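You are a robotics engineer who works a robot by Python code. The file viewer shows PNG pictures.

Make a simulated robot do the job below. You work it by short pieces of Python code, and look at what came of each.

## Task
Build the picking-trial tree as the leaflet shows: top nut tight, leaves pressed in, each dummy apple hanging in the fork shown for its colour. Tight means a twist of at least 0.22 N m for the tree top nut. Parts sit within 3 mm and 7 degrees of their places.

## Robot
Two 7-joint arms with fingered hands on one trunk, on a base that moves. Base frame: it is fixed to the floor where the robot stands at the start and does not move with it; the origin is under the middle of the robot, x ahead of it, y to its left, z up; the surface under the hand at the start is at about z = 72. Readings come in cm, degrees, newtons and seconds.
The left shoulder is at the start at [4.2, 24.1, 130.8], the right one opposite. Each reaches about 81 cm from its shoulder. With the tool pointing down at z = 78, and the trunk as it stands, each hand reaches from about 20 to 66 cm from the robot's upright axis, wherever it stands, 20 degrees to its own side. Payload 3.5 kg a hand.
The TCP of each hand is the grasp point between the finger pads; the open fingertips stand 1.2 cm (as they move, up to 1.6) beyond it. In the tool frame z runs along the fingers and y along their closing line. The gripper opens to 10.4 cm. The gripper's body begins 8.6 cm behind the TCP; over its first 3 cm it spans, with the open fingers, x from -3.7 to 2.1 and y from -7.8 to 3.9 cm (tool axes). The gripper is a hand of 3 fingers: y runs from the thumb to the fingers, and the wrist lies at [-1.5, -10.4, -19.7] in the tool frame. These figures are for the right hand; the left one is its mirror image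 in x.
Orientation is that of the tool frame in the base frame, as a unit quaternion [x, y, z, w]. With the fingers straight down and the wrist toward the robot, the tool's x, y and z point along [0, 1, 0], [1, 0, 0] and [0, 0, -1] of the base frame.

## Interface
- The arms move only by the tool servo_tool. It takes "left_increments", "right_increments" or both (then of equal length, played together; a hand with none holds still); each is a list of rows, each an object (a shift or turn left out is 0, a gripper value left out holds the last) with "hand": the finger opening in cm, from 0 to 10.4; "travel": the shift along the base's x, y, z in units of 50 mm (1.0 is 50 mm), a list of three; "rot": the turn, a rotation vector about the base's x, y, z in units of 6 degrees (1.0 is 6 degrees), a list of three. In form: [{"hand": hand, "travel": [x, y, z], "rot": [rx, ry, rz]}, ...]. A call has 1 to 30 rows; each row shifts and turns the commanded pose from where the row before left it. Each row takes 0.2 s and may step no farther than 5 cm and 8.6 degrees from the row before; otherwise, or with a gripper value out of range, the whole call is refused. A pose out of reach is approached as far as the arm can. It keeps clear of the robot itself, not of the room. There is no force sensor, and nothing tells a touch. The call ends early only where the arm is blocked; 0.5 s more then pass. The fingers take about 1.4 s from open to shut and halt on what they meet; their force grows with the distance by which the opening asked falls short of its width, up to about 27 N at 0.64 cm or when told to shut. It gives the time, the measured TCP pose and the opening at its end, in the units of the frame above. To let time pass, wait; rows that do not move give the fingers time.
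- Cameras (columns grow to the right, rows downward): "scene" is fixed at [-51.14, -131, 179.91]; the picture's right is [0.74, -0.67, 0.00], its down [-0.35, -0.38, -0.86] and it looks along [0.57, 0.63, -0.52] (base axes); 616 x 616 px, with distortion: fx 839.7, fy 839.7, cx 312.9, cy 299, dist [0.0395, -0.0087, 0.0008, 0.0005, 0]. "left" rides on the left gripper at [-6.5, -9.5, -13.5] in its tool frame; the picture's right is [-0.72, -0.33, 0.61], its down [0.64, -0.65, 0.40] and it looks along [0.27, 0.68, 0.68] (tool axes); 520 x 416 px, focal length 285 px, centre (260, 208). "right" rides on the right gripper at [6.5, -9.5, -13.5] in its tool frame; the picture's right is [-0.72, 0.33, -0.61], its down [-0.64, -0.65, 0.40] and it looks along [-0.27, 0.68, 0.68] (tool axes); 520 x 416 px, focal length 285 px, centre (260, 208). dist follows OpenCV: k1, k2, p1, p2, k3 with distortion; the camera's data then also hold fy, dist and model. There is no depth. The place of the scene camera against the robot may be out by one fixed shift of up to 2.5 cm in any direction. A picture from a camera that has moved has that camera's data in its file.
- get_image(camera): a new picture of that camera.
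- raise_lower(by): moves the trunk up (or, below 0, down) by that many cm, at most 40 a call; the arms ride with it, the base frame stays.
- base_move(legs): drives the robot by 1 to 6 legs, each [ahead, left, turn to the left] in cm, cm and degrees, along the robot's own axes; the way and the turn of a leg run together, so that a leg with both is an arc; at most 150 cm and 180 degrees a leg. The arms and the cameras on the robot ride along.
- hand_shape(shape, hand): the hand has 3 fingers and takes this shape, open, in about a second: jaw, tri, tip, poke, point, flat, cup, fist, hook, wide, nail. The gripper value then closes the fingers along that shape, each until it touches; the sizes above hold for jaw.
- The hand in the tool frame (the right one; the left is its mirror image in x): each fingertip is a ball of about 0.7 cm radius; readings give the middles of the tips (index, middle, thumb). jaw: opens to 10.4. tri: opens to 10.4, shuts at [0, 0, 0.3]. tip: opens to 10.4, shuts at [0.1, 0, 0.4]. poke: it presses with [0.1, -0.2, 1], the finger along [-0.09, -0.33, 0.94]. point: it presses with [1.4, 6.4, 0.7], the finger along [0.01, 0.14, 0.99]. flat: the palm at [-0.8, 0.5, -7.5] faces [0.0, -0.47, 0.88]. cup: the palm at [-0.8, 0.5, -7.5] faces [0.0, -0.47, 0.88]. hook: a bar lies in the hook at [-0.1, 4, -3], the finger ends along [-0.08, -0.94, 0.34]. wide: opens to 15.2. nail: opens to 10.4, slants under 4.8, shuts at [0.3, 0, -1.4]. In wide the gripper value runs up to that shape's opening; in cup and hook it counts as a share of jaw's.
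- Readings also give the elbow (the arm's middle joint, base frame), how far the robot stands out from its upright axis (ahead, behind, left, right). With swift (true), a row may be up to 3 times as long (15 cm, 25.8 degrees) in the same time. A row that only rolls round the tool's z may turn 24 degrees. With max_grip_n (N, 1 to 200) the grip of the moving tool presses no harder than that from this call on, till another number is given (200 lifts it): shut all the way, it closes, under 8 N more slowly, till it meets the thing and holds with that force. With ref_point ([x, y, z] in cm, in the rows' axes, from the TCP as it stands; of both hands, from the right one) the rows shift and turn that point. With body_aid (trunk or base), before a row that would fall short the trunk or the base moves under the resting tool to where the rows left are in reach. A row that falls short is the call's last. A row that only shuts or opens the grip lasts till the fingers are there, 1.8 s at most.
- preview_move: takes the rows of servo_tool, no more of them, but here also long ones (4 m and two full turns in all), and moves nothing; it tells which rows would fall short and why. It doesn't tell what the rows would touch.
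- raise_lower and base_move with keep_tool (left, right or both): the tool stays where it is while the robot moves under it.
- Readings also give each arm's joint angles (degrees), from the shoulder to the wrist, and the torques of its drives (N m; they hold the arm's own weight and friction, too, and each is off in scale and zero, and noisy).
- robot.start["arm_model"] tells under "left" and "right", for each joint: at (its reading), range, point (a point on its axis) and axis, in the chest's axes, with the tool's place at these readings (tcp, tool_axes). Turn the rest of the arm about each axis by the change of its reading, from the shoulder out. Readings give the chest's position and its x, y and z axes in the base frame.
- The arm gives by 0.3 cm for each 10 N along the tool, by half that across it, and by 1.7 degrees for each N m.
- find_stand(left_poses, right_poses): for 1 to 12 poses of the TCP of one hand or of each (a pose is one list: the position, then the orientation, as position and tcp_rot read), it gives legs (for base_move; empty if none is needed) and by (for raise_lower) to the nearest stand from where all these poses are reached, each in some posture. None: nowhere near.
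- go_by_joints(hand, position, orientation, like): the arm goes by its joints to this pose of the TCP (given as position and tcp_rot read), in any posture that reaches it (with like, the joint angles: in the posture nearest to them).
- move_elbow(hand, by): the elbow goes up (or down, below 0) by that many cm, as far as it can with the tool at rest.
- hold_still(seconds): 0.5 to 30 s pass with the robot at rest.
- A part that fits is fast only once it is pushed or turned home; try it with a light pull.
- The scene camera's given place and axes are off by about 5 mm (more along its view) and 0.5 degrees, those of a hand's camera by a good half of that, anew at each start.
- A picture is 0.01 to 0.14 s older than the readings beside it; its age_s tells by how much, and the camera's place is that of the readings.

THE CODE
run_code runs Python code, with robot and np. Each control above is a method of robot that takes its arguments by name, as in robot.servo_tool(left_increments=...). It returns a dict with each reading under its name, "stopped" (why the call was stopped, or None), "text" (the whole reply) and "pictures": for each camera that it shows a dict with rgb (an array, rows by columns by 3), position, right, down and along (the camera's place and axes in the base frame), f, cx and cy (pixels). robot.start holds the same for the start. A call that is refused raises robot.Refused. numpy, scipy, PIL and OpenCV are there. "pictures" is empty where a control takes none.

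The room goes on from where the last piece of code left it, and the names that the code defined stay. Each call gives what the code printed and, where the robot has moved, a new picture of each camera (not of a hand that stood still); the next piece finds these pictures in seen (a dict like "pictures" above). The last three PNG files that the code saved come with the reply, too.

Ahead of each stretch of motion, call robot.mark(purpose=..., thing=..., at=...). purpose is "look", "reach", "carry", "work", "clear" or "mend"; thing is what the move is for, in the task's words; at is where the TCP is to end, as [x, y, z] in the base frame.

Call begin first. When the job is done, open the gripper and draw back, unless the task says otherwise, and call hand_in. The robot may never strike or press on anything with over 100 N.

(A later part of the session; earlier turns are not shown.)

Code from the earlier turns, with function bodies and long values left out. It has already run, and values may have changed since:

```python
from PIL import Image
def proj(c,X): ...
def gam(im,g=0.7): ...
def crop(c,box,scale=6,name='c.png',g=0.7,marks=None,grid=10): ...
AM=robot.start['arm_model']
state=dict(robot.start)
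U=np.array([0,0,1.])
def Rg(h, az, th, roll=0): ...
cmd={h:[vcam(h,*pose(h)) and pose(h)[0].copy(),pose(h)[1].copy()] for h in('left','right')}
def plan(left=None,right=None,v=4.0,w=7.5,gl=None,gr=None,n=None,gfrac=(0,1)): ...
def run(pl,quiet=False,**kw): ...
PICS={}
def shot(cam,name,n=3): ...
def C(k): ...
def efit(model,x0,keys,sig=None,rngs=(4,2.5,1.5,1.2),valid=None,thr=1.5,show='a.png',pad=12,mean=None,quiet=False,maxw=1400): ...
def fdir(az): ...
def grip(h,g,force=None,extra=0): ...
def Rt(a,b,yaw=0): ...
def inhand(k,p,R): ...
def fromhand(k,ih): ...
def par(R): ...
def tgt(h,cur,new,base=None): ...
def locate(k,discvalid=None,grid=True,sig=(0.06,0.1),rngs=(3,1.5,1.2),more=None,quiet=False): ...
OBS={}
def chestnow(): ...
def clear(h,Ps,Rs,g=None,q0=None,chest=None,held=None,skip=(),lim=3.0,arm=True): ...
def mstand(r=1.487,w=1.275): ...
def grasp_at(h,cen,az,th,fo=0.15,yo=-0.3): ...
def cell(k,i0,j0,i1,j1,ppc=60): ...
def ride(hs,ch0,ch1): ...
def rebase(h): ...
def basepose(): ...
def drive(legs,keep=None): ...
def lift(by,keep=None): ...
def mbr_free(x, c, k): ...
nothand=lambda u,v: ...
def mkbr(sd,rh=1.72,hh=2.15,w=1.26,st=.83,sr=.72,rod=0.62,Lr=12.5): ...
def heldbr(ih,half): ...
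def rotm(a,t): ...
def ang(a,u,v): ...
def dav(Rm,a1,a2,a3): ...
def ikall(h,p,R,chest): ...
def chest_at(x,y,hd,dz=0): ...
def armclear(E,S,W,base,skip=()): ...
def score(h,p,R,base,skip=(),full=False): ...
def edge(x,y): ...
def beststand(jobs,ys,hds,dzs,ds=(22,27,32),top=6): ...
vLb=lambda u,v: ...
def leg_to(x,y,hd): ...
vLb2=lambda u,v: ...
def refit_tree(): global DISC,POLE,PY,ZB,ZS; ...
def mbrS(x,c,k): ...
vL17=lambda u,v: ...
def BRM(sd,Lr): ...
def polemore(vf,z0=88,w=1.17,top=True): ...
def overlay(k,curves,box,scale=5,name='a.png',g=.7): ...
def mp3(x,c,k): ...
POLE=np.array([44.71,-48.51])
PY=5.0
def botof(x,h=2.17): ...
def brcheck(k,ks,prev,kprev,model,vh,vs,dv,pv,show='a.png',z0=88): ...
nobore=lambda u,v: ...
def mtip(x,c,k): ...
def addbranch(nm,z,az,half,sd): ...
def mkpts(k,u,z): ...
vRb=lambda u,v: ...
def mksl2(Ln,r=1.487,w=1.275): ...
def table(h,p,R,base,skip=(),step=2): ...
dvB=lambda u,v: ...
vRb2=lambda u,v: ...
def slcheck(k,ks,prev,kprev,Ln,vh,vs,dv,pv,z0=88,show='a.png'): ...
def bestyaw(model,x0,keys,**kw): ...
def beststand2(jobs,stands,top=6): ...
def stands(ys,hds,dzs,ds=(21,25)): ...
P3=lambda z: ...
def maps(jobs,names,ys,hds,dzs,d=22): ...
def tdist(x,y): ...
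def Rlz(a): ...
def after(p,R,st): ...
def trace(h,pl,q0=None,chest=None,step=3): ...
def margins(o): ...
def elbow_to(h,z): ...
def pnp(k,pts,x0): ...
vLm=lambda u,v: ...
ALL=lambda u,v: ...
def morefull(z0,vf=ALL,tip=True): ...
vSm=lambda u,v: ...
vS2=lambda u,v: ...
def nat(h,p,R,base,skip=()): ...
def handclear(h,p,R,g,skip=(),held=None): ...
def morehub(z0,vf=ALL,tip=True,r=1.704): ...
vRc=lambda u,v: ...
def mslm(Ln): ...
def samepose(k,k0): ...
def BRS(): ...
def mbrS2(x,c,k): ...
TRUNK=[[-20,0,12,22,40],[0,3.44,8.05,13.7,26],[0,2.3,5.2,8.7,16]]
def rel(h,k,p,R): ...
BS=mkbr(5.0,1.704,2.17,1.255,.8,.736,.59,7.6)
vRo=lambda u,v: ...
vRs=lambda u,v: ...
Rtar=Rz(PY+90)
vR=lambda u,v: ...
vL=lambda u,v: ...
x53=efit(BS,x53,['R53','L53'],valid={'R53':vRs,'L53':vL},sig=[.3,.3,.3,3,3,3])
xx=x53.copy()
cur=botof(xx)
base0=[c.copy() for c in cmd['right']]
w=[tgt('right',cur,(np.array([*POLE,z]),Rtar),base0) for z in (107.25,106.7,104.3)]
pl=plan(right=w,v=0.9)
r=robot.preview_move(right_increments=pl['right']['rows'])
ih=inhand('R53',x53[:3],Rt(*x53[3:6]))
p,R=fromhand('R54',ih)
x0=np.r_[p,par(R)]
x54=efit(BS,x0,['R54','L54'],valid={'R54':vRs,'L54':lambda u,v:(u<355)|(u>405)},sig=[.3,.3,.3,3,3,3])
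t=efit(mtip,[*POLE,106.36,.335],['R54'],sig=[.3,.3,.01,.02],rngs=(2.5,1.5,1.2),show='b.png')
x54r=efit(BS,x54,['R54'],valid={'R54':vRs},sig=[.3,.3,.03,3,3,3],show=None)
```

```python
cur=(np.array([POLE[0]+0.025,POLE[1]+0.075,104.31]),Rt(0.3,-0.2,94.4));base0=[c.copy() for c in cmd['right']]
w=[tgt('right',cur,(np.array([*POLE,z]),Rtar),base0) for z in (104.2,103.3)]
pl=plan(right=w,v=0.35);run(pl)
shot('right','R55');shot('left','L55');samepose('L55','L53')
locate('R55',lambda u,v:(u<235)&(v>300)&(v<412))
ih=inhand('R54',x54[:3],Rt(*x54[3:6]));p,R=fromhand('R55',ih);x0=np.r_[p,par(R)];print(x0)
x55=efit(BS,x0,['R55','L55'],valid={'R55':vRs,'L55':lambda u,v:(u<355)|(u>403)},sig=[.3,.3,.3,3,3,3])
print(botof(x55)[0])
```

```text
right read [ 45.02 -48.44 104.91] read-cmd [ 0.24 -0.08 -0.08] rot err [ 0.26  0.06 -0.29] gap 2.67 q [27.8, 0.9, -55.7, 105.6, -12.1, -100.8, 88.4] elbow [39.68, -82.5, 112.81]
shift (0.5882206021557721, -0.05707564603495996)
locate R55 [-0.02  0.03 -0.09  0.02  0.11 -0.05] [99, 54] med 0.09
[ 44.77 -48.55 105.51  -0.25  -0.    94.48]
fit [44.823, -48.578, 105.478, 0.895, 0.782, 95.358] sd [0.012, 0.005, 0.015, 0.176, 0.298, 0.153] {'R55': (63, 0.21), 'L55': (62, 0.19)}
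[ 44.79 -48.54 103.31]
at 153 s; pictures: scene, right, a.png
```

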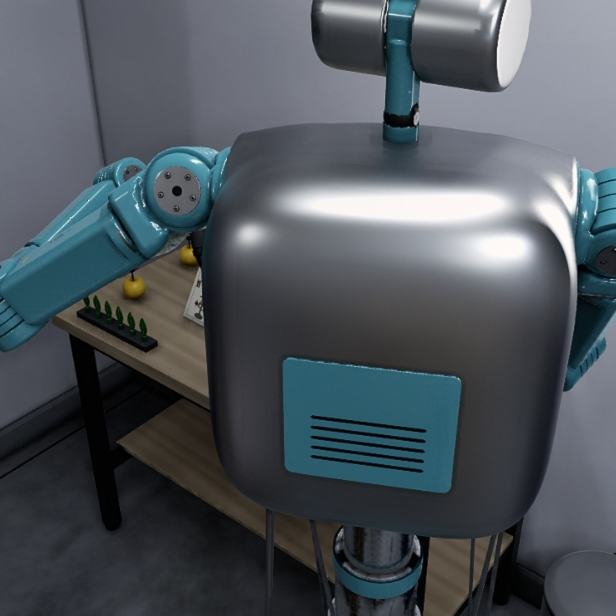

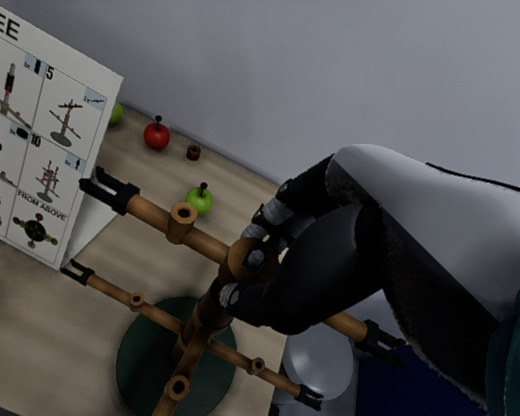

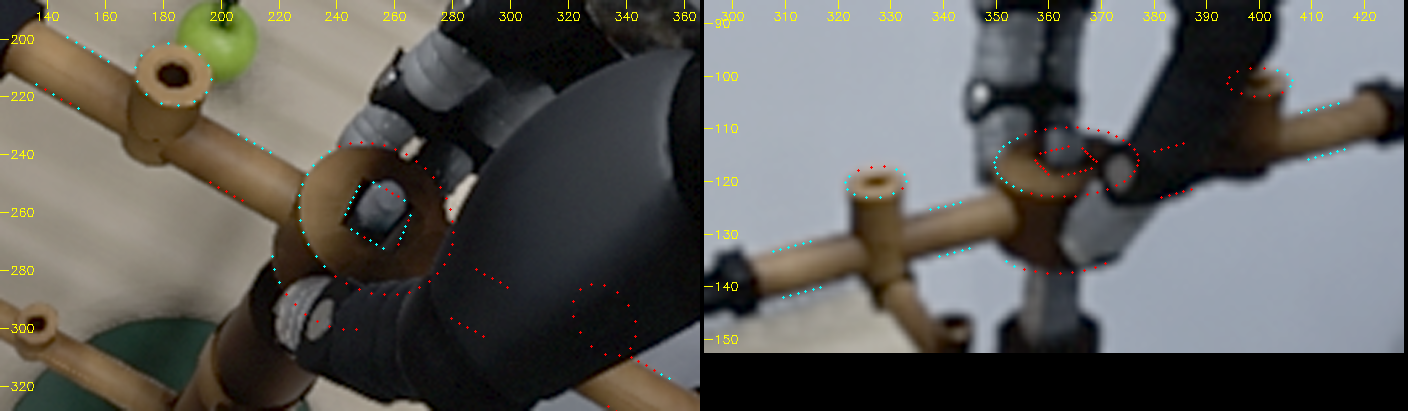

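```python
p,R=cmd['right']
pl=plan(right=[(p+np.array([-0.03,0.0,-3.17]),R)],v=1.8);run(pl)
shot('right','R56');shot('left','L56');samepose('L56','L53')
locate('R56',lambda u,v:(u<235)&(v>300)&(v<412))
ih=inhand('R55',x55[:3],Rt(*x55[3:6]));p,R=fromhand('R56',ih);x0=np.r_[p,par(R)];print(x0)
x56=efit(BS,x0,['R56','L56'],valid={'R56':vRs,'L56':lambda u,v:(u<352)|(u>400)},sig=[.3,.3,.3,3,3,3])
print(botof(x56)[0])
crop(PICS['L56'],(290,100,440,200),7,'b.png')
```

```text
right read [ 44.88 -48.44 101.81] read-cmd [ 0.13 -0.08 -0.01] rot err [ 0.2  -0.21 -0.17] gap 2.66 q [26.2, 2.2, -57.3, 102.2, -12.9, -95.8, 91.0] elbow [39.29, -83.62, 112.19]
shift (0.4409199313186605, 0.008065676688090662)
locate R56 [-0.04  0.01  0.03 -0.04  0.06 -0.2 ] [100, 41] med 0.12
[ 44.77 -48.57 102.48   0.97   0.62  95.34]
fit [44.644, -48.604, 102.661, 0.26, 1.069, 95.64] sd [0.015, 0.006, 0.021, 0.213, 0.302, 0.165] {'R56': (61, 0.39), 'L56': (46, 0.16)}
[ 44.6  -48.59 100.49]
at 154 s; pictures: scene, right, a.png, b.png
```

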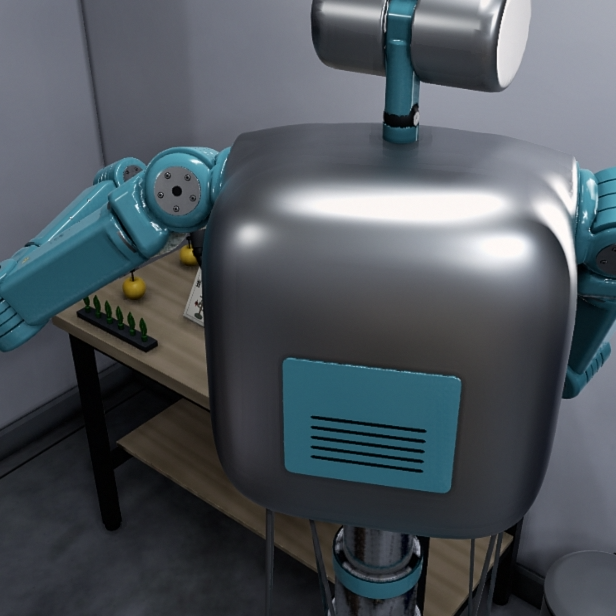

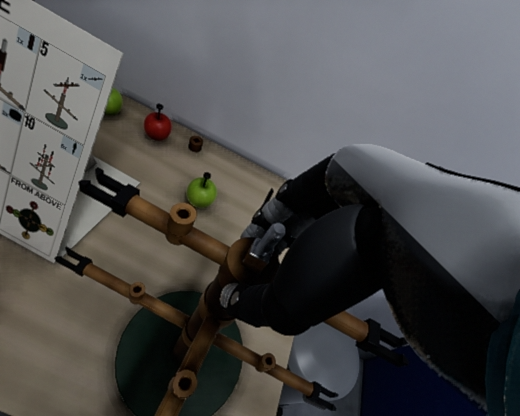

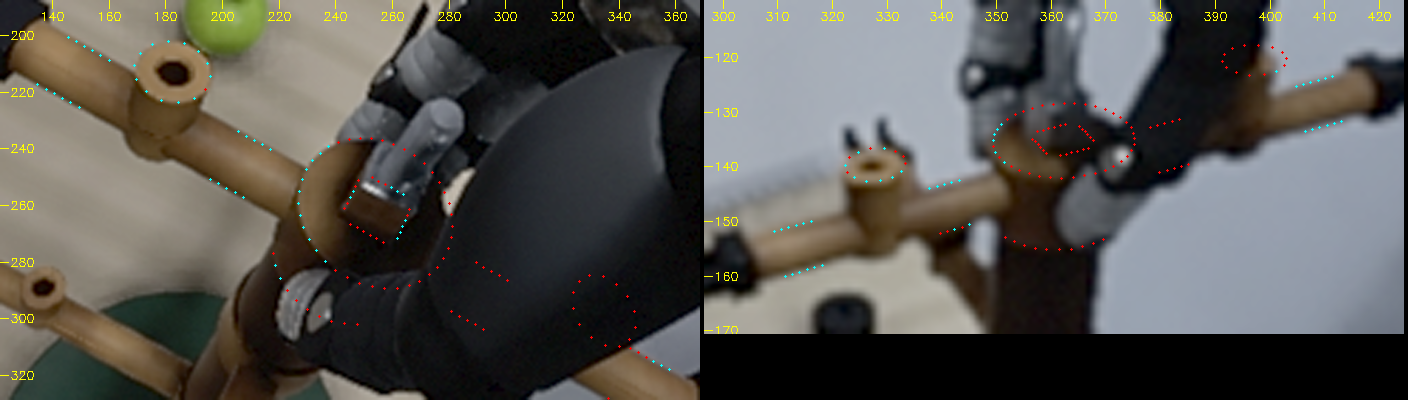

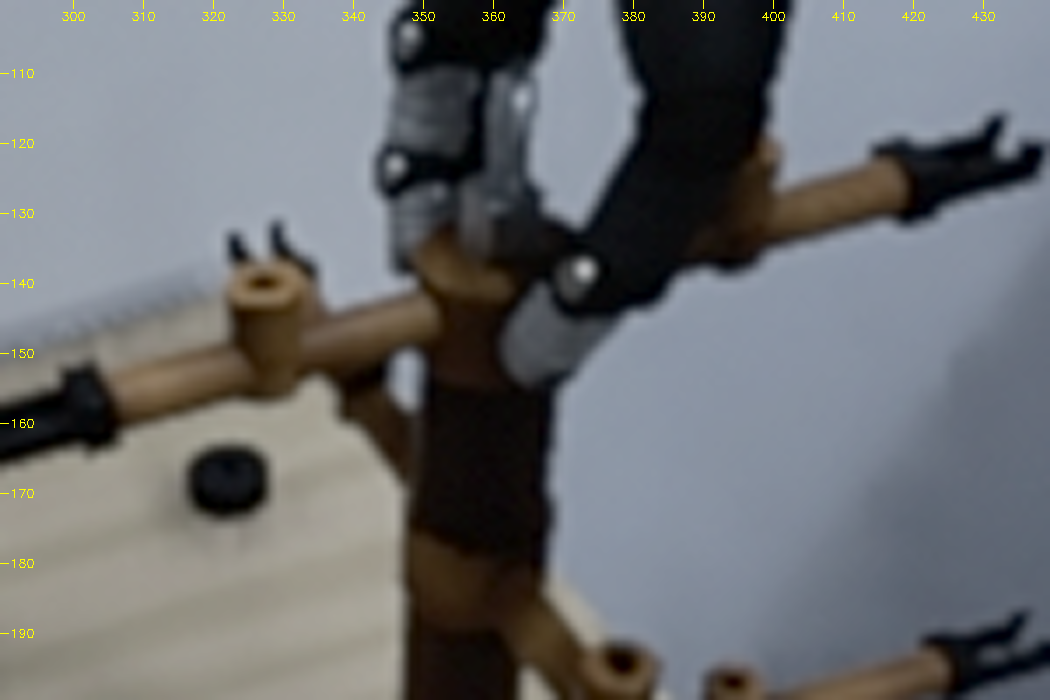

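```python
addbranch('t3',101.25,PY+90,11.4,5)
print(OBS['table'],OBS['wall'],OBS['cab'],OBS['sill'],OBS['slD'],OBS['nut'])
m=AM['right'];T0=np.array(m['tool_axes']).T
for i in (4,5,6): print(i,T0.T@np.array(m['axis'][i]),T0.T@(np.array(m['point'][i])-np.array(m['tcp'])))
print(state["right joints allow a turn about the tool's z of"],state['stands out'],TRUNK)
print(state['right_joint torques'])
```

```text
('box', array([54.3 , -9.5 , 70.42]), array([[ 0.99, -0.14,  0.  ],
       [ 0.14,  0.99,  0.  ],
       [ 0.  ,  0.  ,  1.  ]]), array([27.6, 53.3,  1.5])) ('box', array([ 87.65,  -4.29, 120.  ]), array([[ 0.99, -0.14,  0.  ],
       [ 0.14,  0.99,  0.  ],
       [ 0.  ,  0.  ,  1.  ]]), array([  5., 200., 120.])) ('box', array([  78., -155.,   48.]), array([[ 0.99, -0.14,  0.  ],
       [ 0.14,  0.99,  0.  ],
       [ 0.  ,  0.  ,  1.  ]]), array([22., 33., 49.])) ('box', array([  95., -130.,  101.]), array([[ 0.99, -0.14,  0.  ],
       [ 0.14,  0.99,  0.  ],
       [ 0.  ,  0.  ,  1.  ]]), array([ 5., 42.,  2.])) ('cyl', array([ 79.64, -26.14]), 72, 73.9, 1.5) ('cyl', array([ 74.2, -50.6]), 72, 73.5, 1.8)
4 [ 0.39  0.69 -0.61] [ -8.95 -23.53  -8.26]
5 [-0.92  0.31 -0.24] [ -1.51 -10.44 -19.73]
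6 [-0.   0.6  0.8] [ -1.51  -7.14 -15.33]
[20.0, -100.0] [46.7, 24.0, 56.3, 30.7] [[-20, 0, 12, 22, 40], [0, 3.44, 8.05, 13.7, 26], [0, 2.3, 5.2, 8.7, 16]]
[6.0, -3.87, 0.92, 2.57, -0.07, -0.1, -0.02]
at 154 s; pictures: none, as the robot has not moved
```

```python
corner=np.array([34.5,-65.7,0])
PD=np.array([79.63,-26.06]);PN=np.array([74.2,-50.56])
gD=lambda az,th:grasp_at('right',[*PD,73.35],az,th)
for az in (60,75,90,100,110,120,135):
    print(az,[(th,handclear('right',*gD(az,th),5.4,skip=('slD','table'))) for th in (10,22,35)])
spots=[(12.4,-75.1)]+[tuple((corner+24.5*fdir(f))[:2].round(1)) for f in (225,245,265)]
for s in spots:
    for hd in (36,50,65,80):
        o=[]
        for dz in (-14,-22):
            o.append([nat('right',*gD(az,22),(*s,hd,dz),skip=('slD',))[0] for az in (75,90,105)])
        o2=[[nat('right',*grasp_at('right',[*POLE,106],az+29,22),(*s,hd,dz),skip=('pole','trunk'))[0] for az in (75,90,105)] for dz in (0,12)]
        print(s,hd,'pick',o,'ins',o2)
```

```text
60 [(10, {'wall': 1.1, 'red2': 2.4}), (22, {'wall': 1.5, 'red2': 2.6}), (35, {'wall': 1.8, 'green1_s': 2.1, 'red2': 2.5})]
75 [(10, {'wall': 0.5}), (22, {'wall': 0.9}), (35, {'wall': 1.0, 'green1_s': 1.9})]
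90 [(10, {'wall': 0.2}), (22, {'wall': 0.3}), (35, {'wall': 0.5})]
100 [(10, {'wall': 0.1}), (22, {'wall': 0.0}), (35, {'wall': 0.0})]
110 [(10, {'wall': -0.2}), (22, {'wall': -0.4}), (35, {'wall': -0.6})]
120 [(10, {'wall': -0.4}), (22, {'wall': -0.7}), (35, {'wall': -1.0})]
135 [(10, {'wall': -0.3}), (22, {'wall': -0.8}), (35, {'wall': -1.8})]
(12.4, -75.1) 36 pick [[-99, -99, -99], [-99, -99, -99]] ins [[24, 22, 23], [30, 30, 30]]
(12.4, -75.1) 50 pick [[-99, -99, -99], [-99, -99, -99]] ins [[12, 9, 10], [25, 24, 25]]
(12.4, -75.1) 65 pick [[-99, -99, -99], [7, 16, 22]] ins [[-99, -99, -99], [14, 12, 13]]
(12.4, -75.1) 80 pick [[11, 18, 23], [5, 10, 12]] ins [[-99, -99, -99], [4, 3, 3]]
(np.float64(17.2), np.float64(-83.0)) 36 pick [[-99, -99, -99], [-99, -99, -99]] ins [[21, 28, 30], [22, 28, 30]]
(np.float64(17.2), np.float64(-83.0)) 50 pick [[-99, -99, -99], [-99, -99, -99]] ins [[18, 26, 25], [25, 30, 30]]
(np.float64(17.2), np.float64(-83.0)) 65 pick [[-99, -99, -99], [-99, 6, 20]] ins [[11, 12, 11], [20, 26, 25]]
(np.float64(17.2), np.float64(-83.0)) 80 pick [[-99, 6, 17], [14, 23, 29]] ins [[0, -99, -99], [18, 14, 13]]
(np.float64(24.1), np.float64(-87.9)) 36 pick [[-99, -99, -99], [-99, -99, -99]] ins [[6, 12, 18], [6, 12, 17]]
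(np.float64(24.1), np.float64(-87.9)) 50 pick [[-99, -99, -99], [-99, -99, -99]] ins [[18, 25, 30], [20, 26, 30]]
(np.float64(24.1), np.float64(-87.9)) 65 pick [[-99, -99, -99], [-99, -99, 16]] ins [[9, 21, 22], [16, 27, 30]]
(np.float64(24.1), np.float64(-87.9)) 80 pick [[-99, -99, 15], [18, 26, 29]] ins [[0, 10, 8], [12, 21, 23]]
(np.float64(32.4), np.float64(-90.1)) 36 pick [[-99, -99, -99], [-99, -99, -99]] ins [[-9, -2, 4], [-8, -1, 5]]
(np.float64(32.4), np.float64(-90.1)) 50 pick [[-99, -99, -99], [-99, -99, -99]] ins [[4, 11, 17], [5, 12, 18]]
(np.float64(32.4), np.float64(-90.1)) 65 pick [[-99, -99, -99], [-99, -99, 26]] ins [[9, 16, 28], [14, 23, 30]]
(np.float64(32.4), np.float64(-90.1)) 80 pick [[-99, -99, 29], [27, 26, 29]] ins [[-2, 6, 19], [7, 15, 25]]
at 154 s; pictures: none, as the robot has not moved
```

```python
gN=lambda az,th=0:grasp_at('right',[*PN,73.0],az,th,fo=0)
spots=[tuple(float(v) for v in (corner+24.5*fdir(f))[:2].round(1)) for f in (225,245,265)]
for s in spots:
    for hd in (70,80,90,100):
        o=[[nat('right',*gD(az,th),(*s,hd,dz),skip=('slD',))[0] for az,th in ((45,22),(60,22),(60,35),(75,22),(75,35))] for dz in (-18,-26)]
        o2=[[nat('right',*grasp_at('right',[*POLE,106],az,22),(*s,hd,dz),skip=('pole','trunk'))[0] for az in (74,89,104)] for dz in (0,15)]
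        o3=[max(nat('right',*gN(az),(*s,hd,dz),skip=('nut',))[0] for az in range(30,200,30)) for dz in (-10,-20)]
        print(s,hd,'pick',o,'ins',o2,'nut',o3)
```

```text
(17.2, -83.0) 70 pick [[-99, -99, -99, -99, -1], [-99, -1, 8, 12, 16]] ins [[4, -3, 6], [6, 15, 22]] nut [30, 30]
(17.2, -83.0) 80 pick [[-99, -99, -4, 8, 11], [-2, 12, 15, 19, 16]] ins [[1, -5, 0], [6, 13, 23]] nut [30, 30]
(17.2, -83.0) 90 pick [[-99, 9, 3, 16, 13], [-2, 5, 10, 10, 16]] ins [[-1, 0, -99], [16, 14, 16]] nut [30, 30]
(17.2, -83.0) 100 pick [[2, 10, 5, 16, 13], [-5, -3, 1, 0, 5]] ins [[-99, -99, -99], [14, 14, 10]] nut [30, 30]
(24.1, -87.9) 70 pick [[-99, -99, -99, -99, -99], [-99, -99, 6, 13, 16]] ins [[-1, -3, 5], [4, 9, 18]] nut [30, 30]
(24.1, -87.9) 80 pick [[-99, -99, -11, 4, 14], [-99, 15, 18, 25, 16]] ins [[2, -6, 0], [1, 9, 17]] nut [30, 30]
(24.1, -87.9) 90 pick [[-99, 9, 8, 20, 16], [13, 21, 20, 27, 16]] ins [[0, 2, -3], [16, 8, 16]] nut [30, 30]
(24.1, -87.9) 100 pick [[3, 16, 12, 24, 16], [14, 19, 21, 25, 16]] ins [[-1, -1, -99], [18, 16, 17]] nut [30, 30]
(32.4, -90.1) 70 pick [[-99, -99, -99, -99, -99], [-99, -99, 12, 22, 16]] ins [[-4, -5, 6], [3, 8, 14]] nut [30, 30]
(32.4, -90.1) 80 pick [[-99, -99, -99, 13, 16], [-99, 21, 17, 27, 16]] ins [[3, -4, -2], [-1, 3, 11]] nut [30, 25]
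(32.4, -90.1) 90 pick [[-99, 17, 16, 27, 16], [13, 17, 15, 24, 16]] ins [[3, 1, -5], [14, 3, 9]] nut [30, 21]
(32.4, -90.1) 100 pick [[14, 21, 20, 27, 16], [13, 16, 11, 22, 16]] ins [[3, -1, 2], [18, 18, 8]] nut [30, 19]
at 154 s; pictures: none, as the robot has not moved
```

```python
def rollmap(h,p,base,skip=('pole','trunk'),azs=range(-180,180,20)):
    return [nat(h,p,Rg(h,az,0),base,skip=skip)[0] for az in azs]
print('az  ',' '.join('%3d'%a for a in range(-180,180,20)))
for b in [(12.4,-75.1,36),(12.4,-75.1,60),(17.2,-83,50),(17.2,-83,70),(10,-60,10),(8,-48,8),(8,-35,8),(9,-48,30)]:
    for dz in (12,22,32):
        print(b,dz,' '.join('%3d'%max(-9,s) for s in rollmap('right',[*POLE,107.0],(*b,dz))))
```

```text
az   -180 -160 -140 -120 -100 -80 -60 -40 -20   0  20  40  60  80 100 120 140 160
(12.4, -75.1, 36) 12  30  30  30  30  28  18  -9  -9  -9  -9  -1   5   9  15  21  29  30  30
(12.4, -75.1, 36) 22  30  30  30  27  -9  -9  -9  -9  -9  -9  -9  -9   5  14  22  29  30  30
(12.4, -75.1, 36) 32  30  30  19  -9  -9  -9  -9  -9  -9  -9  -9  -9  -9  -4  13  22  28  30
(12.4, -75.1, 60) 12  20  26  30  30  30  30  30  30  25  19   9  -7  -1   7  19  23  19  18
(12.4, -75.1, 60) 22  30  30  30  30  30  30  30  30  21   7  -2   0   7  14  24  30  30  30
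(12.4, -75.1, 60) 32  30  30  30  30  30  24  -9  -9  -9  -9  -9  17  20  25  30  30  30  30
(17.2, -83, 50) 12  30  30  30  30  30  23  -9  -9  -9  -9  -9   1   8  13  19  26  30  30
(17.2, -83, 50) 22  30  30  30  30  19  -9  -9  -9  -9  -9  -9  -9  -9   9  18  26  30  30
(17.2, -83, 50) 32  30  30  24  -9  -9  -9  -9  -9  -9  -9  -9  -9  -9  -9   3  16  24  30
(17.2, -83, 70) 12  24  28  30  30  30  30  30  30  25  18   9  -6  -1   7  18  25  26  23
(17.2, -83, 70) 22  30  30  30  30  30  30  30  30  17   3   1   3   8  15  24  29  30  30
(17.2, -83, 70) 32  30  30  30  30  30  -9  -9  -9  -9  -9  -9  -9  15  25  30  30  30  30
(10, -60, 10) 12  30  30  30  28  20  11   3  -1  -1  -5   2   7  11  17  25  30  30  30
(10, -60, 10) 22  30  30  29  19  -9  -9  -9  -9  -9  -9  -2   6  13  20  26  30  30  30
(10, -60, 10) 32  30  25  -9  -9  -9  -9  -9  -9  -9  -9  -9  -9   3  14  21  28  30  30
(8, -48, 8) 12  30  30  30  30  30  29  24  19   9  -7  -1   8  19  24  21  19  21  26
(8, -48, 8) 22  30  30  30  30  30  23  18   7  -5   2   7  14  24  27  30  30  30  30
(8, -48, 8) 32  30  30  30  19  -9  -9  -9  -9  -9   6  15  22  28  29  30  30  30  30
(8, -35, 8) 12  28  30  30  30  30  29  26  18   6  -8  -1   8  14   9   7   9  14  21
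(8, -35, 8) 22  30  30  30  30  30  30  23  11  -6   0   9  14  24  26  25  27  30  30
(8, -35, 8) 32  30  30  30  30  30   5   5   8   8  12  18  26  30  30  30  30  30  30
(9, -48, 30) 12  12  20  27  30  30  30  30  28  25  16   7  -8   4   8   3   1   2   6
(9, -48, 30) 22  29  30  30  30  30  30  30  30  20   7  -5   3  11  19  21  20  20  24
(9, -48, 30) 32  30  30  30  30  30  30  29  13   2   4   8  14  20  25  28  30  30  30
at 154 s; pictures: none, as the robot has not moved
```

```python
for s in [(12.4,-75.1),(14.5,-79),(17.2,-83),(20.5,-85.8)]:
    for hd in (72,78,84):
        for dz in (-18,-22):
            print(s,hd,dz,*[(az,th,*nat('right',*gD(az,th),(*s,hd,dz),skip=('slD',))) for az,th in ((72,25),(80,25))])
for az in (72,80):
    for g in (4.6,5.0,5.4):
        print(az,g,handclear('right',*gD(az,25),g,skip=('slD',)))
```

```text
(12.4, -75.1) 72 -18 (72, 25, 6, array([  84.,   39., -107.,   50.,   46.,  -57.,  138.])) (80, 25, 12, array([  87.,   41., -114.,   54.,   47.,  -49.,  137.]))
(12.4, -75.1) 72 -22 (72, 25, 9, array([  91.,   46., -105.,   64.,   44.,  -64.,  139.])) (80, 25, 12, array([  99.,   47., -121.,   67.,   48.,  -54.,  139.]))
(12.4, -75.1) 78 -18 (72, 25, 11, array([  82.,   51., -105.,   60.,   43.,  -59.,  142.])) (80, 25, 15, array([  87.,   53., -113.,   63.,   43.,  -51.,  141.]))
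(12.4, -75.1) 78 -22 (72, 25, 5, array([  89.,   58., -103.,   71.,   42.,  -65.,  141.])) (80, 25, 9, array([ 100.,   58., -121.,   74.,   45.,  -55.,  142.]))
(12.4, -75.1) 84 -18 (72, 25, 12, array([  78.,   62., -100.,   67.,   40.,  -60.,  144.])) (80, 25, 15, array([  84.,   64., -110.,   69.,   40.,  -51.,  143.]))
(12.4, -75.1) 84 -22 (72, 25, 3, array([  92.,   68., -109.,   77.,   42.,  -63.,  145.])) (80, 25, 5, array([ 101.,   69., -123.,   79.,   42.,  -55.,  143.]))
(14.5, -79) 72 -18 (72, 25, 2, array([  84.,   28., -110.,   36.,   53.,  -55.,  134.])) (80, 25, 8, array([  87.,   32., -117.,   43.,   54.,  -48.,  133.]))
(14.5, -79) 72 -22 (72, 25, 9, array([  92.,   37., -109.,   54.,   49.,  -63.,  138.])) (80, 25, 15, array([  96.,   40., -116.,   59.,   50.,  -56.,  136.]))
(14.5, -79) 78 -18 (72, 25, 8, array([  82.,   42., -102.,   50.,   45.,  -59.,  139.])) (80, 25, 14, array([  85.,   45., -110.,   54.,   46.,  -52.,  137.]))
(14.5, -79) 78 -22 (72, 25, 13, array([  92.,   49., -108.,   64.,   46.,  -65.,  142.])) (80, 25, 17, array([  97.,   52., -117.,   67.,   47.,  -57.,  140.]))
(14.5, -79) 84 -18 (72, 25, 12, array([ 79.,  54., -99.,  59.,  42., -61., 142.])) (80, 25, 17, array([  83.,   57., -107.,   63.,   42.,  -53.,  141.]))
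(14.5, -79) 84 -22 (72, 25, 10, array([  90.,   61., -105.,   71.,   44.,  -66.,  144.])) (80, 25, 12, array([  97.,   63., -116.,   74.,   44.,  -57.,  142.]))
(17.2, -83) 72 -18 (72, 25, -99, None) (80, 25, -1, array([  83.,   18., -113.,   21.,   61.,  -47.,  122.]))
(17.2, -83) 72 -22 (72, 25, 5, array([  90.,   27., -105.,   41.,   50.,  -63.,  134.])) (80, 25, 12, array([  93.,   31., -112.,   48.,   52.,  -57.,  132.]))
(17.2, -83) 78 -18 (72, 25, 4, array([  83.,   31., -106.,   36.,   51.,  -58.,  135.])) (80, 25, 11, array([  86.,   35., -113.,   43.,   52.,  -51.,  135.]))
(17.2, -83) 78 -22 (72, 25, 12, array([  90.,   40., -104.,   54.,   47.,  -66.,  139.])) (80, 25, 18, array([  94.,   44., -112.,   59.,   49.,  -59.,  137.]))
(17.2, -83) 84 -18 (72, 25, 10, array([ 79.,  45., -97.,  49.,  43., -62., 140.])) (80, 25, 16, array([  86.,   48., -112.,   55.,   48.,  -53.,  140.]))
(17.2, -83) 84 -22 (72, 25, 15, array([  89.,   52., -102.,   63.,   45.,  -68.,  142.])) (80, 25, 20, array([  94.,   55., -111.,   67.,   46.,  -60.,  140.]))
(20.5, -85.8) 72 -18 (72, 25, -99, None) (80, 25, -99, None)
(20.5, -85.8) 72 -22 (72, 25, 2, array([  90.,   17., -108.,   30.,   55.,  -62.,  132.])) (80, 25, 12, array([  91.,   24., -109.,   40.,   52.,  -59.,  131.]))
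(20.5, -85.8) 78 -18 (72, 25, -1, array([  81.,   21., -103.,   22.,   52.,  -57.,  131.])) (80, 25, 10, array([  84.,   28., -110.,   36.,   53.,  -53.,  133.]))
(20.5, -85.8) 78 -22 (72, 25, 12, array([  89.,   33., -102.,   48.,   47.,  -68.,  138.])) (80, 25, 19, array([  92.,   37., -109.,   54.,   49.,  -62.,  137.]))
(20.5, -85.8) 84 -18 (72, 25, 11, array([  82.,   38., -102.,   44.,   47.,  -63.,  140.])) (80, 25, 18, array([  85.,   42., -109.,   50.,   48.,  -56.,  139.]))
(20.5, -85.8) 84 -22 (72, 25, 17, array([  88.,   46., -100.,   59.,   44.,  -71.,  142.])) (80, 25, 22, array([  92.,   49., -108.,   64.,   46.,  -63.,  140.]))
72 4.6 {'table': -0.2, 'wall': 1.3}
72 5.0 {'table': -0.2, 'wall': 1.2}
72 5.4 {'table': -0.2, 'wall': 1.0}
80 4.6 {'table': -0.2, 'wall': 0.9}
80 5.0 {'table': -0.2, 'wall': 0.8}
80 5.4 {'table': -0.2, 'wall': 0.7}
at 154 s; pictures: none, as the robot has not moved
```

```python
gD=lambda az,th,z=73.55:grasp_at('right',[*PD,z],az,th)
for b in [(14.5,-79,80,-20),(20.5,-85.8,84,-22),(26,-88.7,86,-22)]:
    print(b);table('right',*gD(78,22),b,skip=('slD',),step=3)
```

```text
(14.5, -79, 80, -20)
   [ 50.  37. -22.  61.   4. -74. 103.] mg 41.0 E [ 60. -60.  93.] cl 0.6
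   [ 104.   44. -141.   61. -117.   48.  -36.] mg 6.0 E [ 63. -54. 109.] cl 4.5
   [  96.   49. -122.   61. -126.   55.  -41.] mg 25.0 E [ 64. -56. 106.] cl 4.3
   [  85.   52. -101.   61.   44.  -61.  133.] mg 39.0 E [ 65. -58. 104.] cl 3.7
   [ 73.  51. -78.  61.  35. -66. 126.] mg 46.0 E [ 65. -59. 101.] cl 3.0
   [ 63.  49. -57.  61.  24. -70. 118.] mg 45.0 E [ 64. -60.  98.] cl 2.2
   [ 55.  44. -38.  61.  14. -73. 111.] mg 42.0 E [ 62. -60.  95.] cl 1.4
(20.5, -85.8, 84, -22)
   [ 56.  35. -25.  60.   2. -80. 107.] mg 35.0 E [ 64. -60.  91.] cl 2.8
   [ 54.  28. -11.  60. -10. -80.  99.] mg 35.0 E [ 61. -60.  90.] cl 2.0
   [ 53.  21.   3.  60. -21. -78.  91.] mg 37.0 E [ 58. -59.  88.] cl 1.1
   [ 54.  13.  16.  60. -32. -74.  84.] mg 36.0 E [ 55. -58.  88.] cl 0.3
   [ 106.   40. -139.   60. -113.   55.  -35.] mg 8.0 E [ 66. -55. 107.] cl 5.5
   [  99.   45. -121.   60. -123.   62.  -40.] mg 26.0 E [ 67. -57. 105.] cl 5.4
   [  89.   48. -101.   60.   46.  -68.  135.] mg 37.0 E [ 68. -58. 102.] cl 5.2
   [ 79.  48. -80.  60.  36. -73. 129.] mg 42.0 E [ 68. -59.  99.] cl 4.8
   [ 69.  45. -60.  60.  25. -77. 122.] mg 38.0 E [ 67. -60.  96.] cl 4.2
   [ 61.  41. -41.  60.  13. -79. 114.] mg 36.0 E [ 66. -60.  94.] cl 3.6
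(26, -88.7, 86, -22)
   [ 57.  30. -25.  61.  -2. -85. 110.] mg 30.0 E [ 66. -61.  91.] cl 4.4
   [ 54.  23. -11.  61. -14. -84. 102.] mg 31.0 E [ 64. -60.  89.] cl 3.4
   [ 54.  16.   2.  61. -26. -81.  95.] mg 34.0 E [ 61. -60.  88.] cl 2.3
   [ 55.   9.  15.  61. -37. -77.  88.] mg 32.0 E [ 58. -59.  88.] cl 1.1
   [107.  -3. 141.  61.  -5.  22. -66.] mg 6.0 E [ 53. -50. 108.] cl 1.7
   [ 105.   37. -136.   61. -113.   60.  -32.] mg 11.0 E [ 69. -56. 107.] cl 6.7
   [  98.   42. -118.   61. -124.   67.  -36.] mg 29.0 E [ 71. -57. 105.] cl 6.8
   [ 88.  44. -98.  61.  45. -73. 139.] mg 33.0 E [ 71. -58. 102.] cl 6.7
   [ 78.  44. -78.  61.  34. -78. 132.] mg 37.0 E [ 71. -59.  99.] cl 6.4
   [ 69.  41. -59.  61.  22. -82. 125.] mg 33.0 E [ 70. -60.  96.] cl 6.0
   [ 62.  36. -41.  61.  10. -84. 118.] mg 31.0 E [ 69. -61.  93.] cl 5.3
at 154 s; pictures: none, as the robot has not moved
```

```python
p,R=cmd['right']
S1=(21,-86.2,84)
pre=(np.array([77.5,-43,114.5]),Rg('right',84,22))
pl=plan(right=[(p-R[:,2]*3.5,R),(p-R[:,2]*8.5+np.array([0.5,0,0]),R),(np.array([58,-50,113]),Rg('right',92,22)),pre],v=3.5)
q1=clear('right',pl['right']['P'],pl['right']['R'],g=5.6)
print(robot.preview_move(right_increments=pl['right']['rows'])['text'])
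for dz in (8,-5,-14,-22):
    print(dz,score('right',pre[0]+U*(dz-8),pre[1],(*S1,dz),full=True),handclear('right',pre[0]+U*(dz-8),pre[1],5.6))
table('right',pre[0]-U*30,pre[1],(*S1,-22),step=3)
```

```text
right clearances {('pole', 'hand'): (1.8, 0), ('trunk', 'hand'): (1.2, 0), ('t3', 'hand'): (1.8, 0)} end q [ 69.  -3. -33.  37.   3. -66.  75.] max ik err 0.0 elbow [ 50.13 -73.45 129.98]
every row is in reach
right fingertips at the last pose, as now bent (base frame): [[79.7, -42.6, 114.3], [79.5, -44.2, 113.6], [75.5, -42.8, 114.1]]
8 (np.float64(30.0), array([ 84.,  73., -93., 102.,  43., -85., 132.]), array([ 74., -77., 137.])) {}
-5 (np.float64(30.0), array([ 92.,  77., -98., 107.,  43., -85., 134.]), array([ 75., -77., 125.])) {}
-14 (np.float64(30.0), array([ 105.,   80., -109.,  113.,   44.,  -85.,  137.]), array([ 76., -76., 116.])) {}
-22 (np.float64(25.2), array([ 93.,  86., -91., 119.,  42., -87., 136.]), array([ 76., -76., 107.])) {}
   [  21.   48.    8.  119.   12. -108.   96.] mg 7.0 E [ 69. -75.  89.] cl 6.3
   [  24.   36.   15.  119.    0. -109.   82.] mg 6.0 E [ 65. -73.  85.] cl 6.3
   [  29.   24.   21.  119.  -11. -108.   68.] mg 7.0 E [ 60. -70.  83.] cl 5.3
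   [  34.   12.   28.  119.  -22. -104.   55.] mg 11.0 E [ 55. -66.  82.] cl 2.5
   [122. -18. 122. 119. -49. -29. -31.] mg 5.0 E [ 42. -49. 116.] cl 2.3
   [132. -11. 133. 119. -35. -20. -55.] mg 12.0 E [ 45. -51. 121.] cl 6.3
   [140.  -2. 142. 119.  -2. -16. -96.] mg 5.0 E [ 50. -53. 125.] cl 6.3
   [ -18.  136.  -11.  119. -125.   50.  -10.] mg 11.0 E [ 69. -67. 125.] cl 6.3
   [ -16.  124.   -4.  119. -126.   61.  -20.] mg 23.0 E [ 72. -70. 122.] cl 6.3
   [ -16.  112.    5.  119. -130.   71.  -29.] mg 25.0 E [ 75. -73. 117.] cl 6.3
   [-28. 100.  24. 119.  46. -81. 142.] mg 25.0 E [ 76. -75. 111.] cl 6.3
   [ 49.  84. -44. 119.  39. -90. 132.] mg 25.0 E [ 76. -77. 105.] cl 6.3
   [ 21.  73.  -9. 119.  32. -98. 122.] mg 17.0 E [ 75. -77.  99.] cl 6.3
   [  19.   60.    1.  119.   22. -104.  109.] mg 11.0 E [ 73. -77.  94.] cl 6.3
at 154 s; pictures: scene
```

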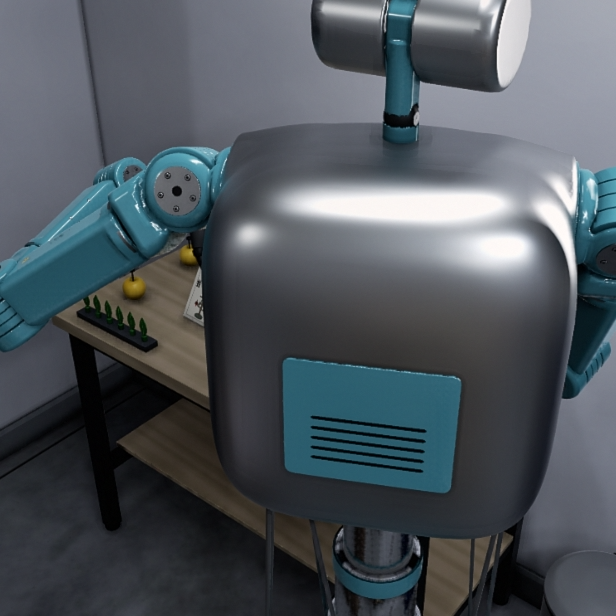

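```python
robot.mark(purpose='clear',thing='short branch',at=[float(v) for v in p-R[:,2]*8.5])
grip('right',5.4)
robot.mark(purpose='reach',thing='cap sleeve',at=[*map(float,PD),73.6])
run(pl)
shot('left','L57');samepose('L57','L53');shot('right','R57')
x57=efit(BS,[*POLE,102.35,0,0,95],['L57'],sig=[.05,.05,.5,3,3,3])
crop(PICS['L57'],(290,90,440,200),7,'b.png')
```

```text
right gap 5.19 tips [[0.58, 3.37, 0.34], [-1.09, 3.34, 0.45], [-0.09, -3.48, 0.32]] stopped None t 155.1
right read [ 77.56 -43.23 114.54] read-cmd [ 0.06 -0.23  0.04] rot err [-0.17  0.44 -0.03] gap 5.21 q [70.5, -1.6, -38.1, 36.3, 8.0, -66.1, 76.4] elbow [50.89, -73.71, 130.26]
shift (0.5084795285198282, 0.057850992449701266)
fit [44.722, -48.535, 102.516, 1.353, -1.008, 96.64] sd [0.044, 0.022, 0.034, 0.307, 0.469, 0.377] {'L57': (119, 0.22)}
at 159 s; pictures: scene, right, a.png, b.png
```

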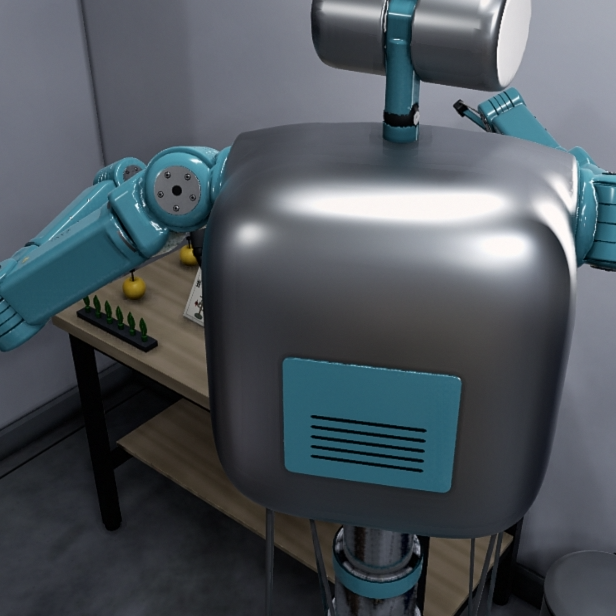

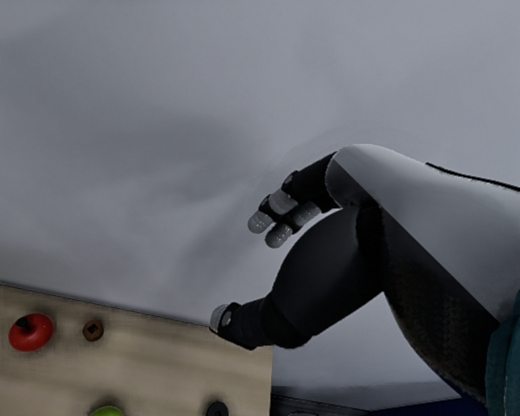

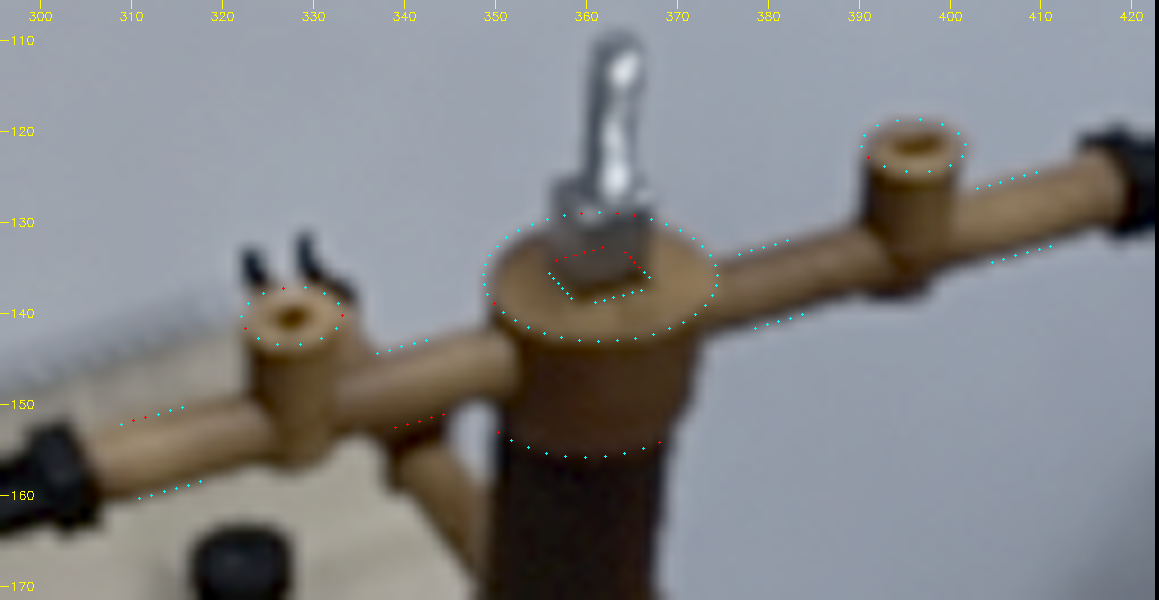

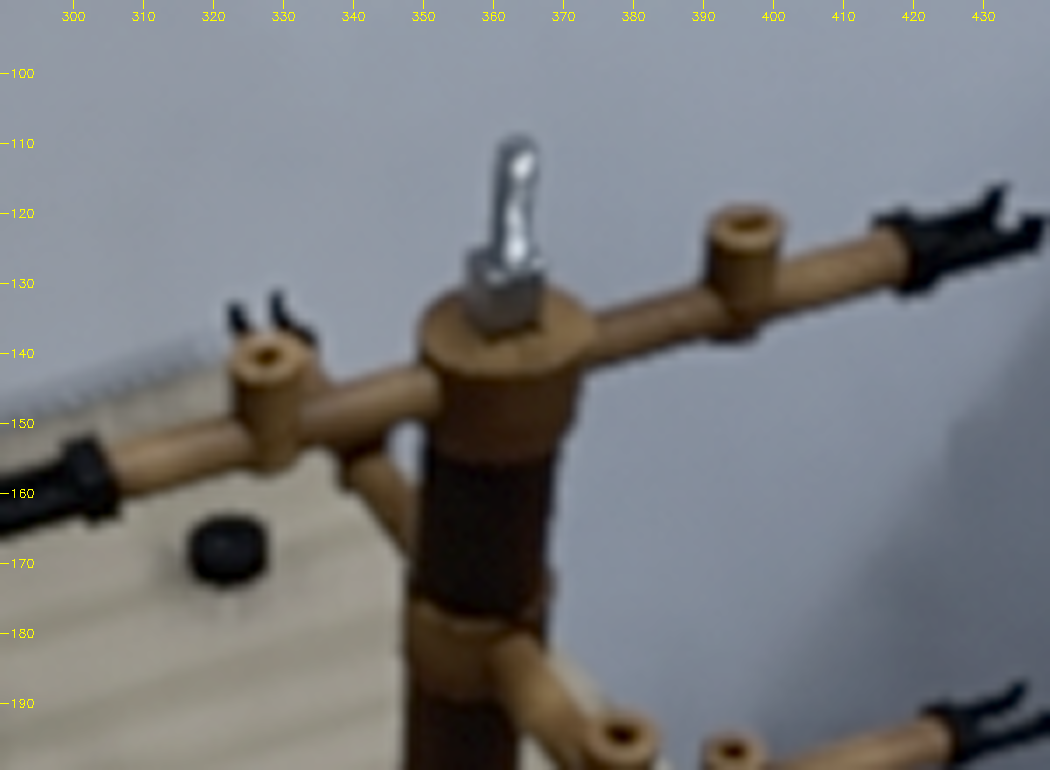

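```python
drive(leg_to(*S1),keep='right')
rebase('right');rebase('left')
print(state['right_elbow'],state['stands out'])
```

```text
base [ 12.43 -75.15  36.4 ] -> [ 20.96 -86.19  83.2 ] stopped None chest [20.9, -85.26, 139.13] t 165.7
left read [ -4.58 -51.4  112.1 ] read-cmd [-0.46 -0.23  0.06] rot err [ 0.15 -0.09  0.76] gap 5.84 q [-18.8, 53.9, 21.2, 124.2, 89.6, -69.5, 2.4] elbow [-27.88, -81.26, 122.32]
right read [ 77.69 -43.   114.48] read-cmd [ 0.19  0.   -0.02] rot err [ 0.04 -0.1  -0.3 ] gap 5.21 q [29.0, 48.8, -11.6, 99.5, 12.7, -101.1, 100.0] elbow [68.45, -76.73, 122.32]
[68.45, -76.73, 122.32] [51.5, 24.0, 56.3, 58.4]
at 166 s; pictures: scene, left
```

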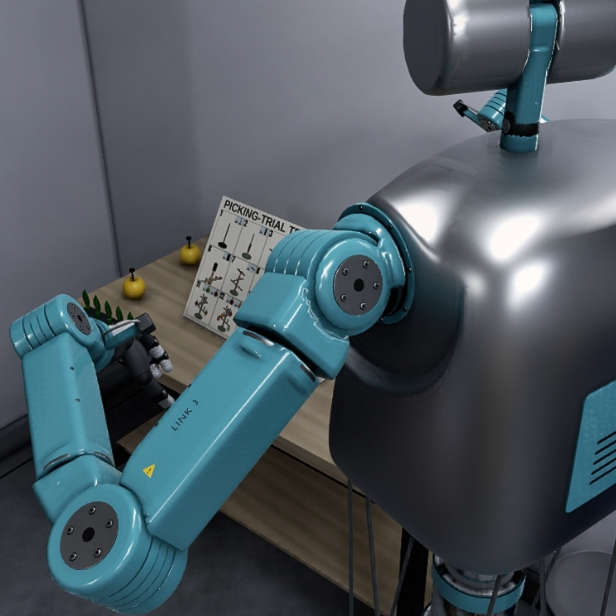

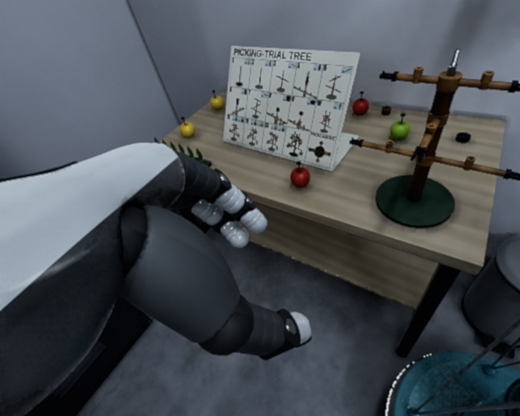

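```python
shot('scene','S58');shot('left','L58')
cp,cR=chestnow()
def rbox(hw,hf,hb,z,rr=6,n=40):
    a=np.linspace(0,2*np.pi,n);e=0.5
    x=np.sign(np.cos(a))*np.abs(np.cos(a))**e;y=np.sign(np.sin(a))*np.abs(np.sin(a))**e
    return cp+np.c_[np.where(x>0,x*hf,x*hb),y*hw,np.full(n,z)]@cR.T
c=C('S58')
im=crop(PICS['S58'],(200,0,616,616),1.6,'a.png',marks=[proj(c,rbox(17.6,14,14,z)) for z in (0,-15,-28)],grid=50)
print(cp,cR)
```

```text
[ 20.9  -85.26 139.13] [[ 0.11 -0.99  0.  ]
 [ 0.99  0.11  0.03]
 [-0.03 -0.    1.  ]]
at 166 s; pictures: a.png
```

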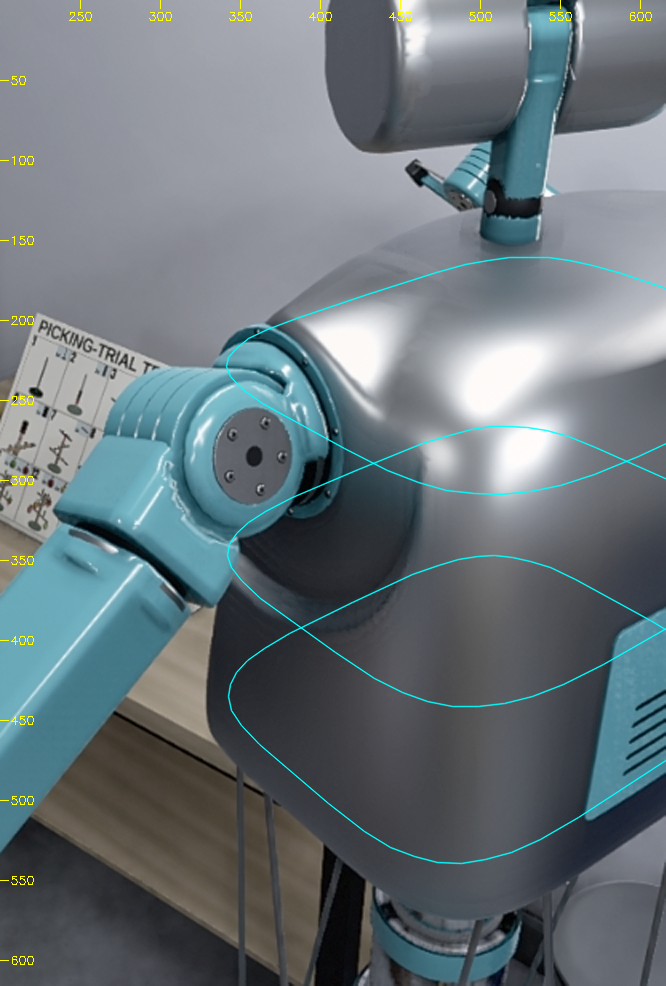

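```python
lift(-29)
shot('right','R59');shot('left','L59')
Image.fromarray(np.hstack([gam(PICS['R59']['rgb']),gam(PICS['L59']['rgb'])])).save('a.png')
```

```text
trunk None [21.68, -78.11, 110.14] 13.108747246308548 [-19.5, 55.9] t 169.8
left read [ -4.58 -51.39  83.21] read-cmd [0.   0.01 0.11] rot err [-0.38 -0.01  0.03] gap 5.84 q [-26.2, 46.2, 38.7, 135.3, 92.1, -72.3, -0.7] elbow [-26.03, -81.17, 93.13]
right read [ 77.58 -42.93  85.59] read-cmd [-0.11  0.07  0.11] rot err [0.01 0.16 0.03] gap 5.21 q [27.4, 29.4, 16.6, 116.5, -5.8, -108.1, 75.3] elbow [62.44, -71.56, 85.27]
at 170 s; pictures: scene, right, left, a.png
```

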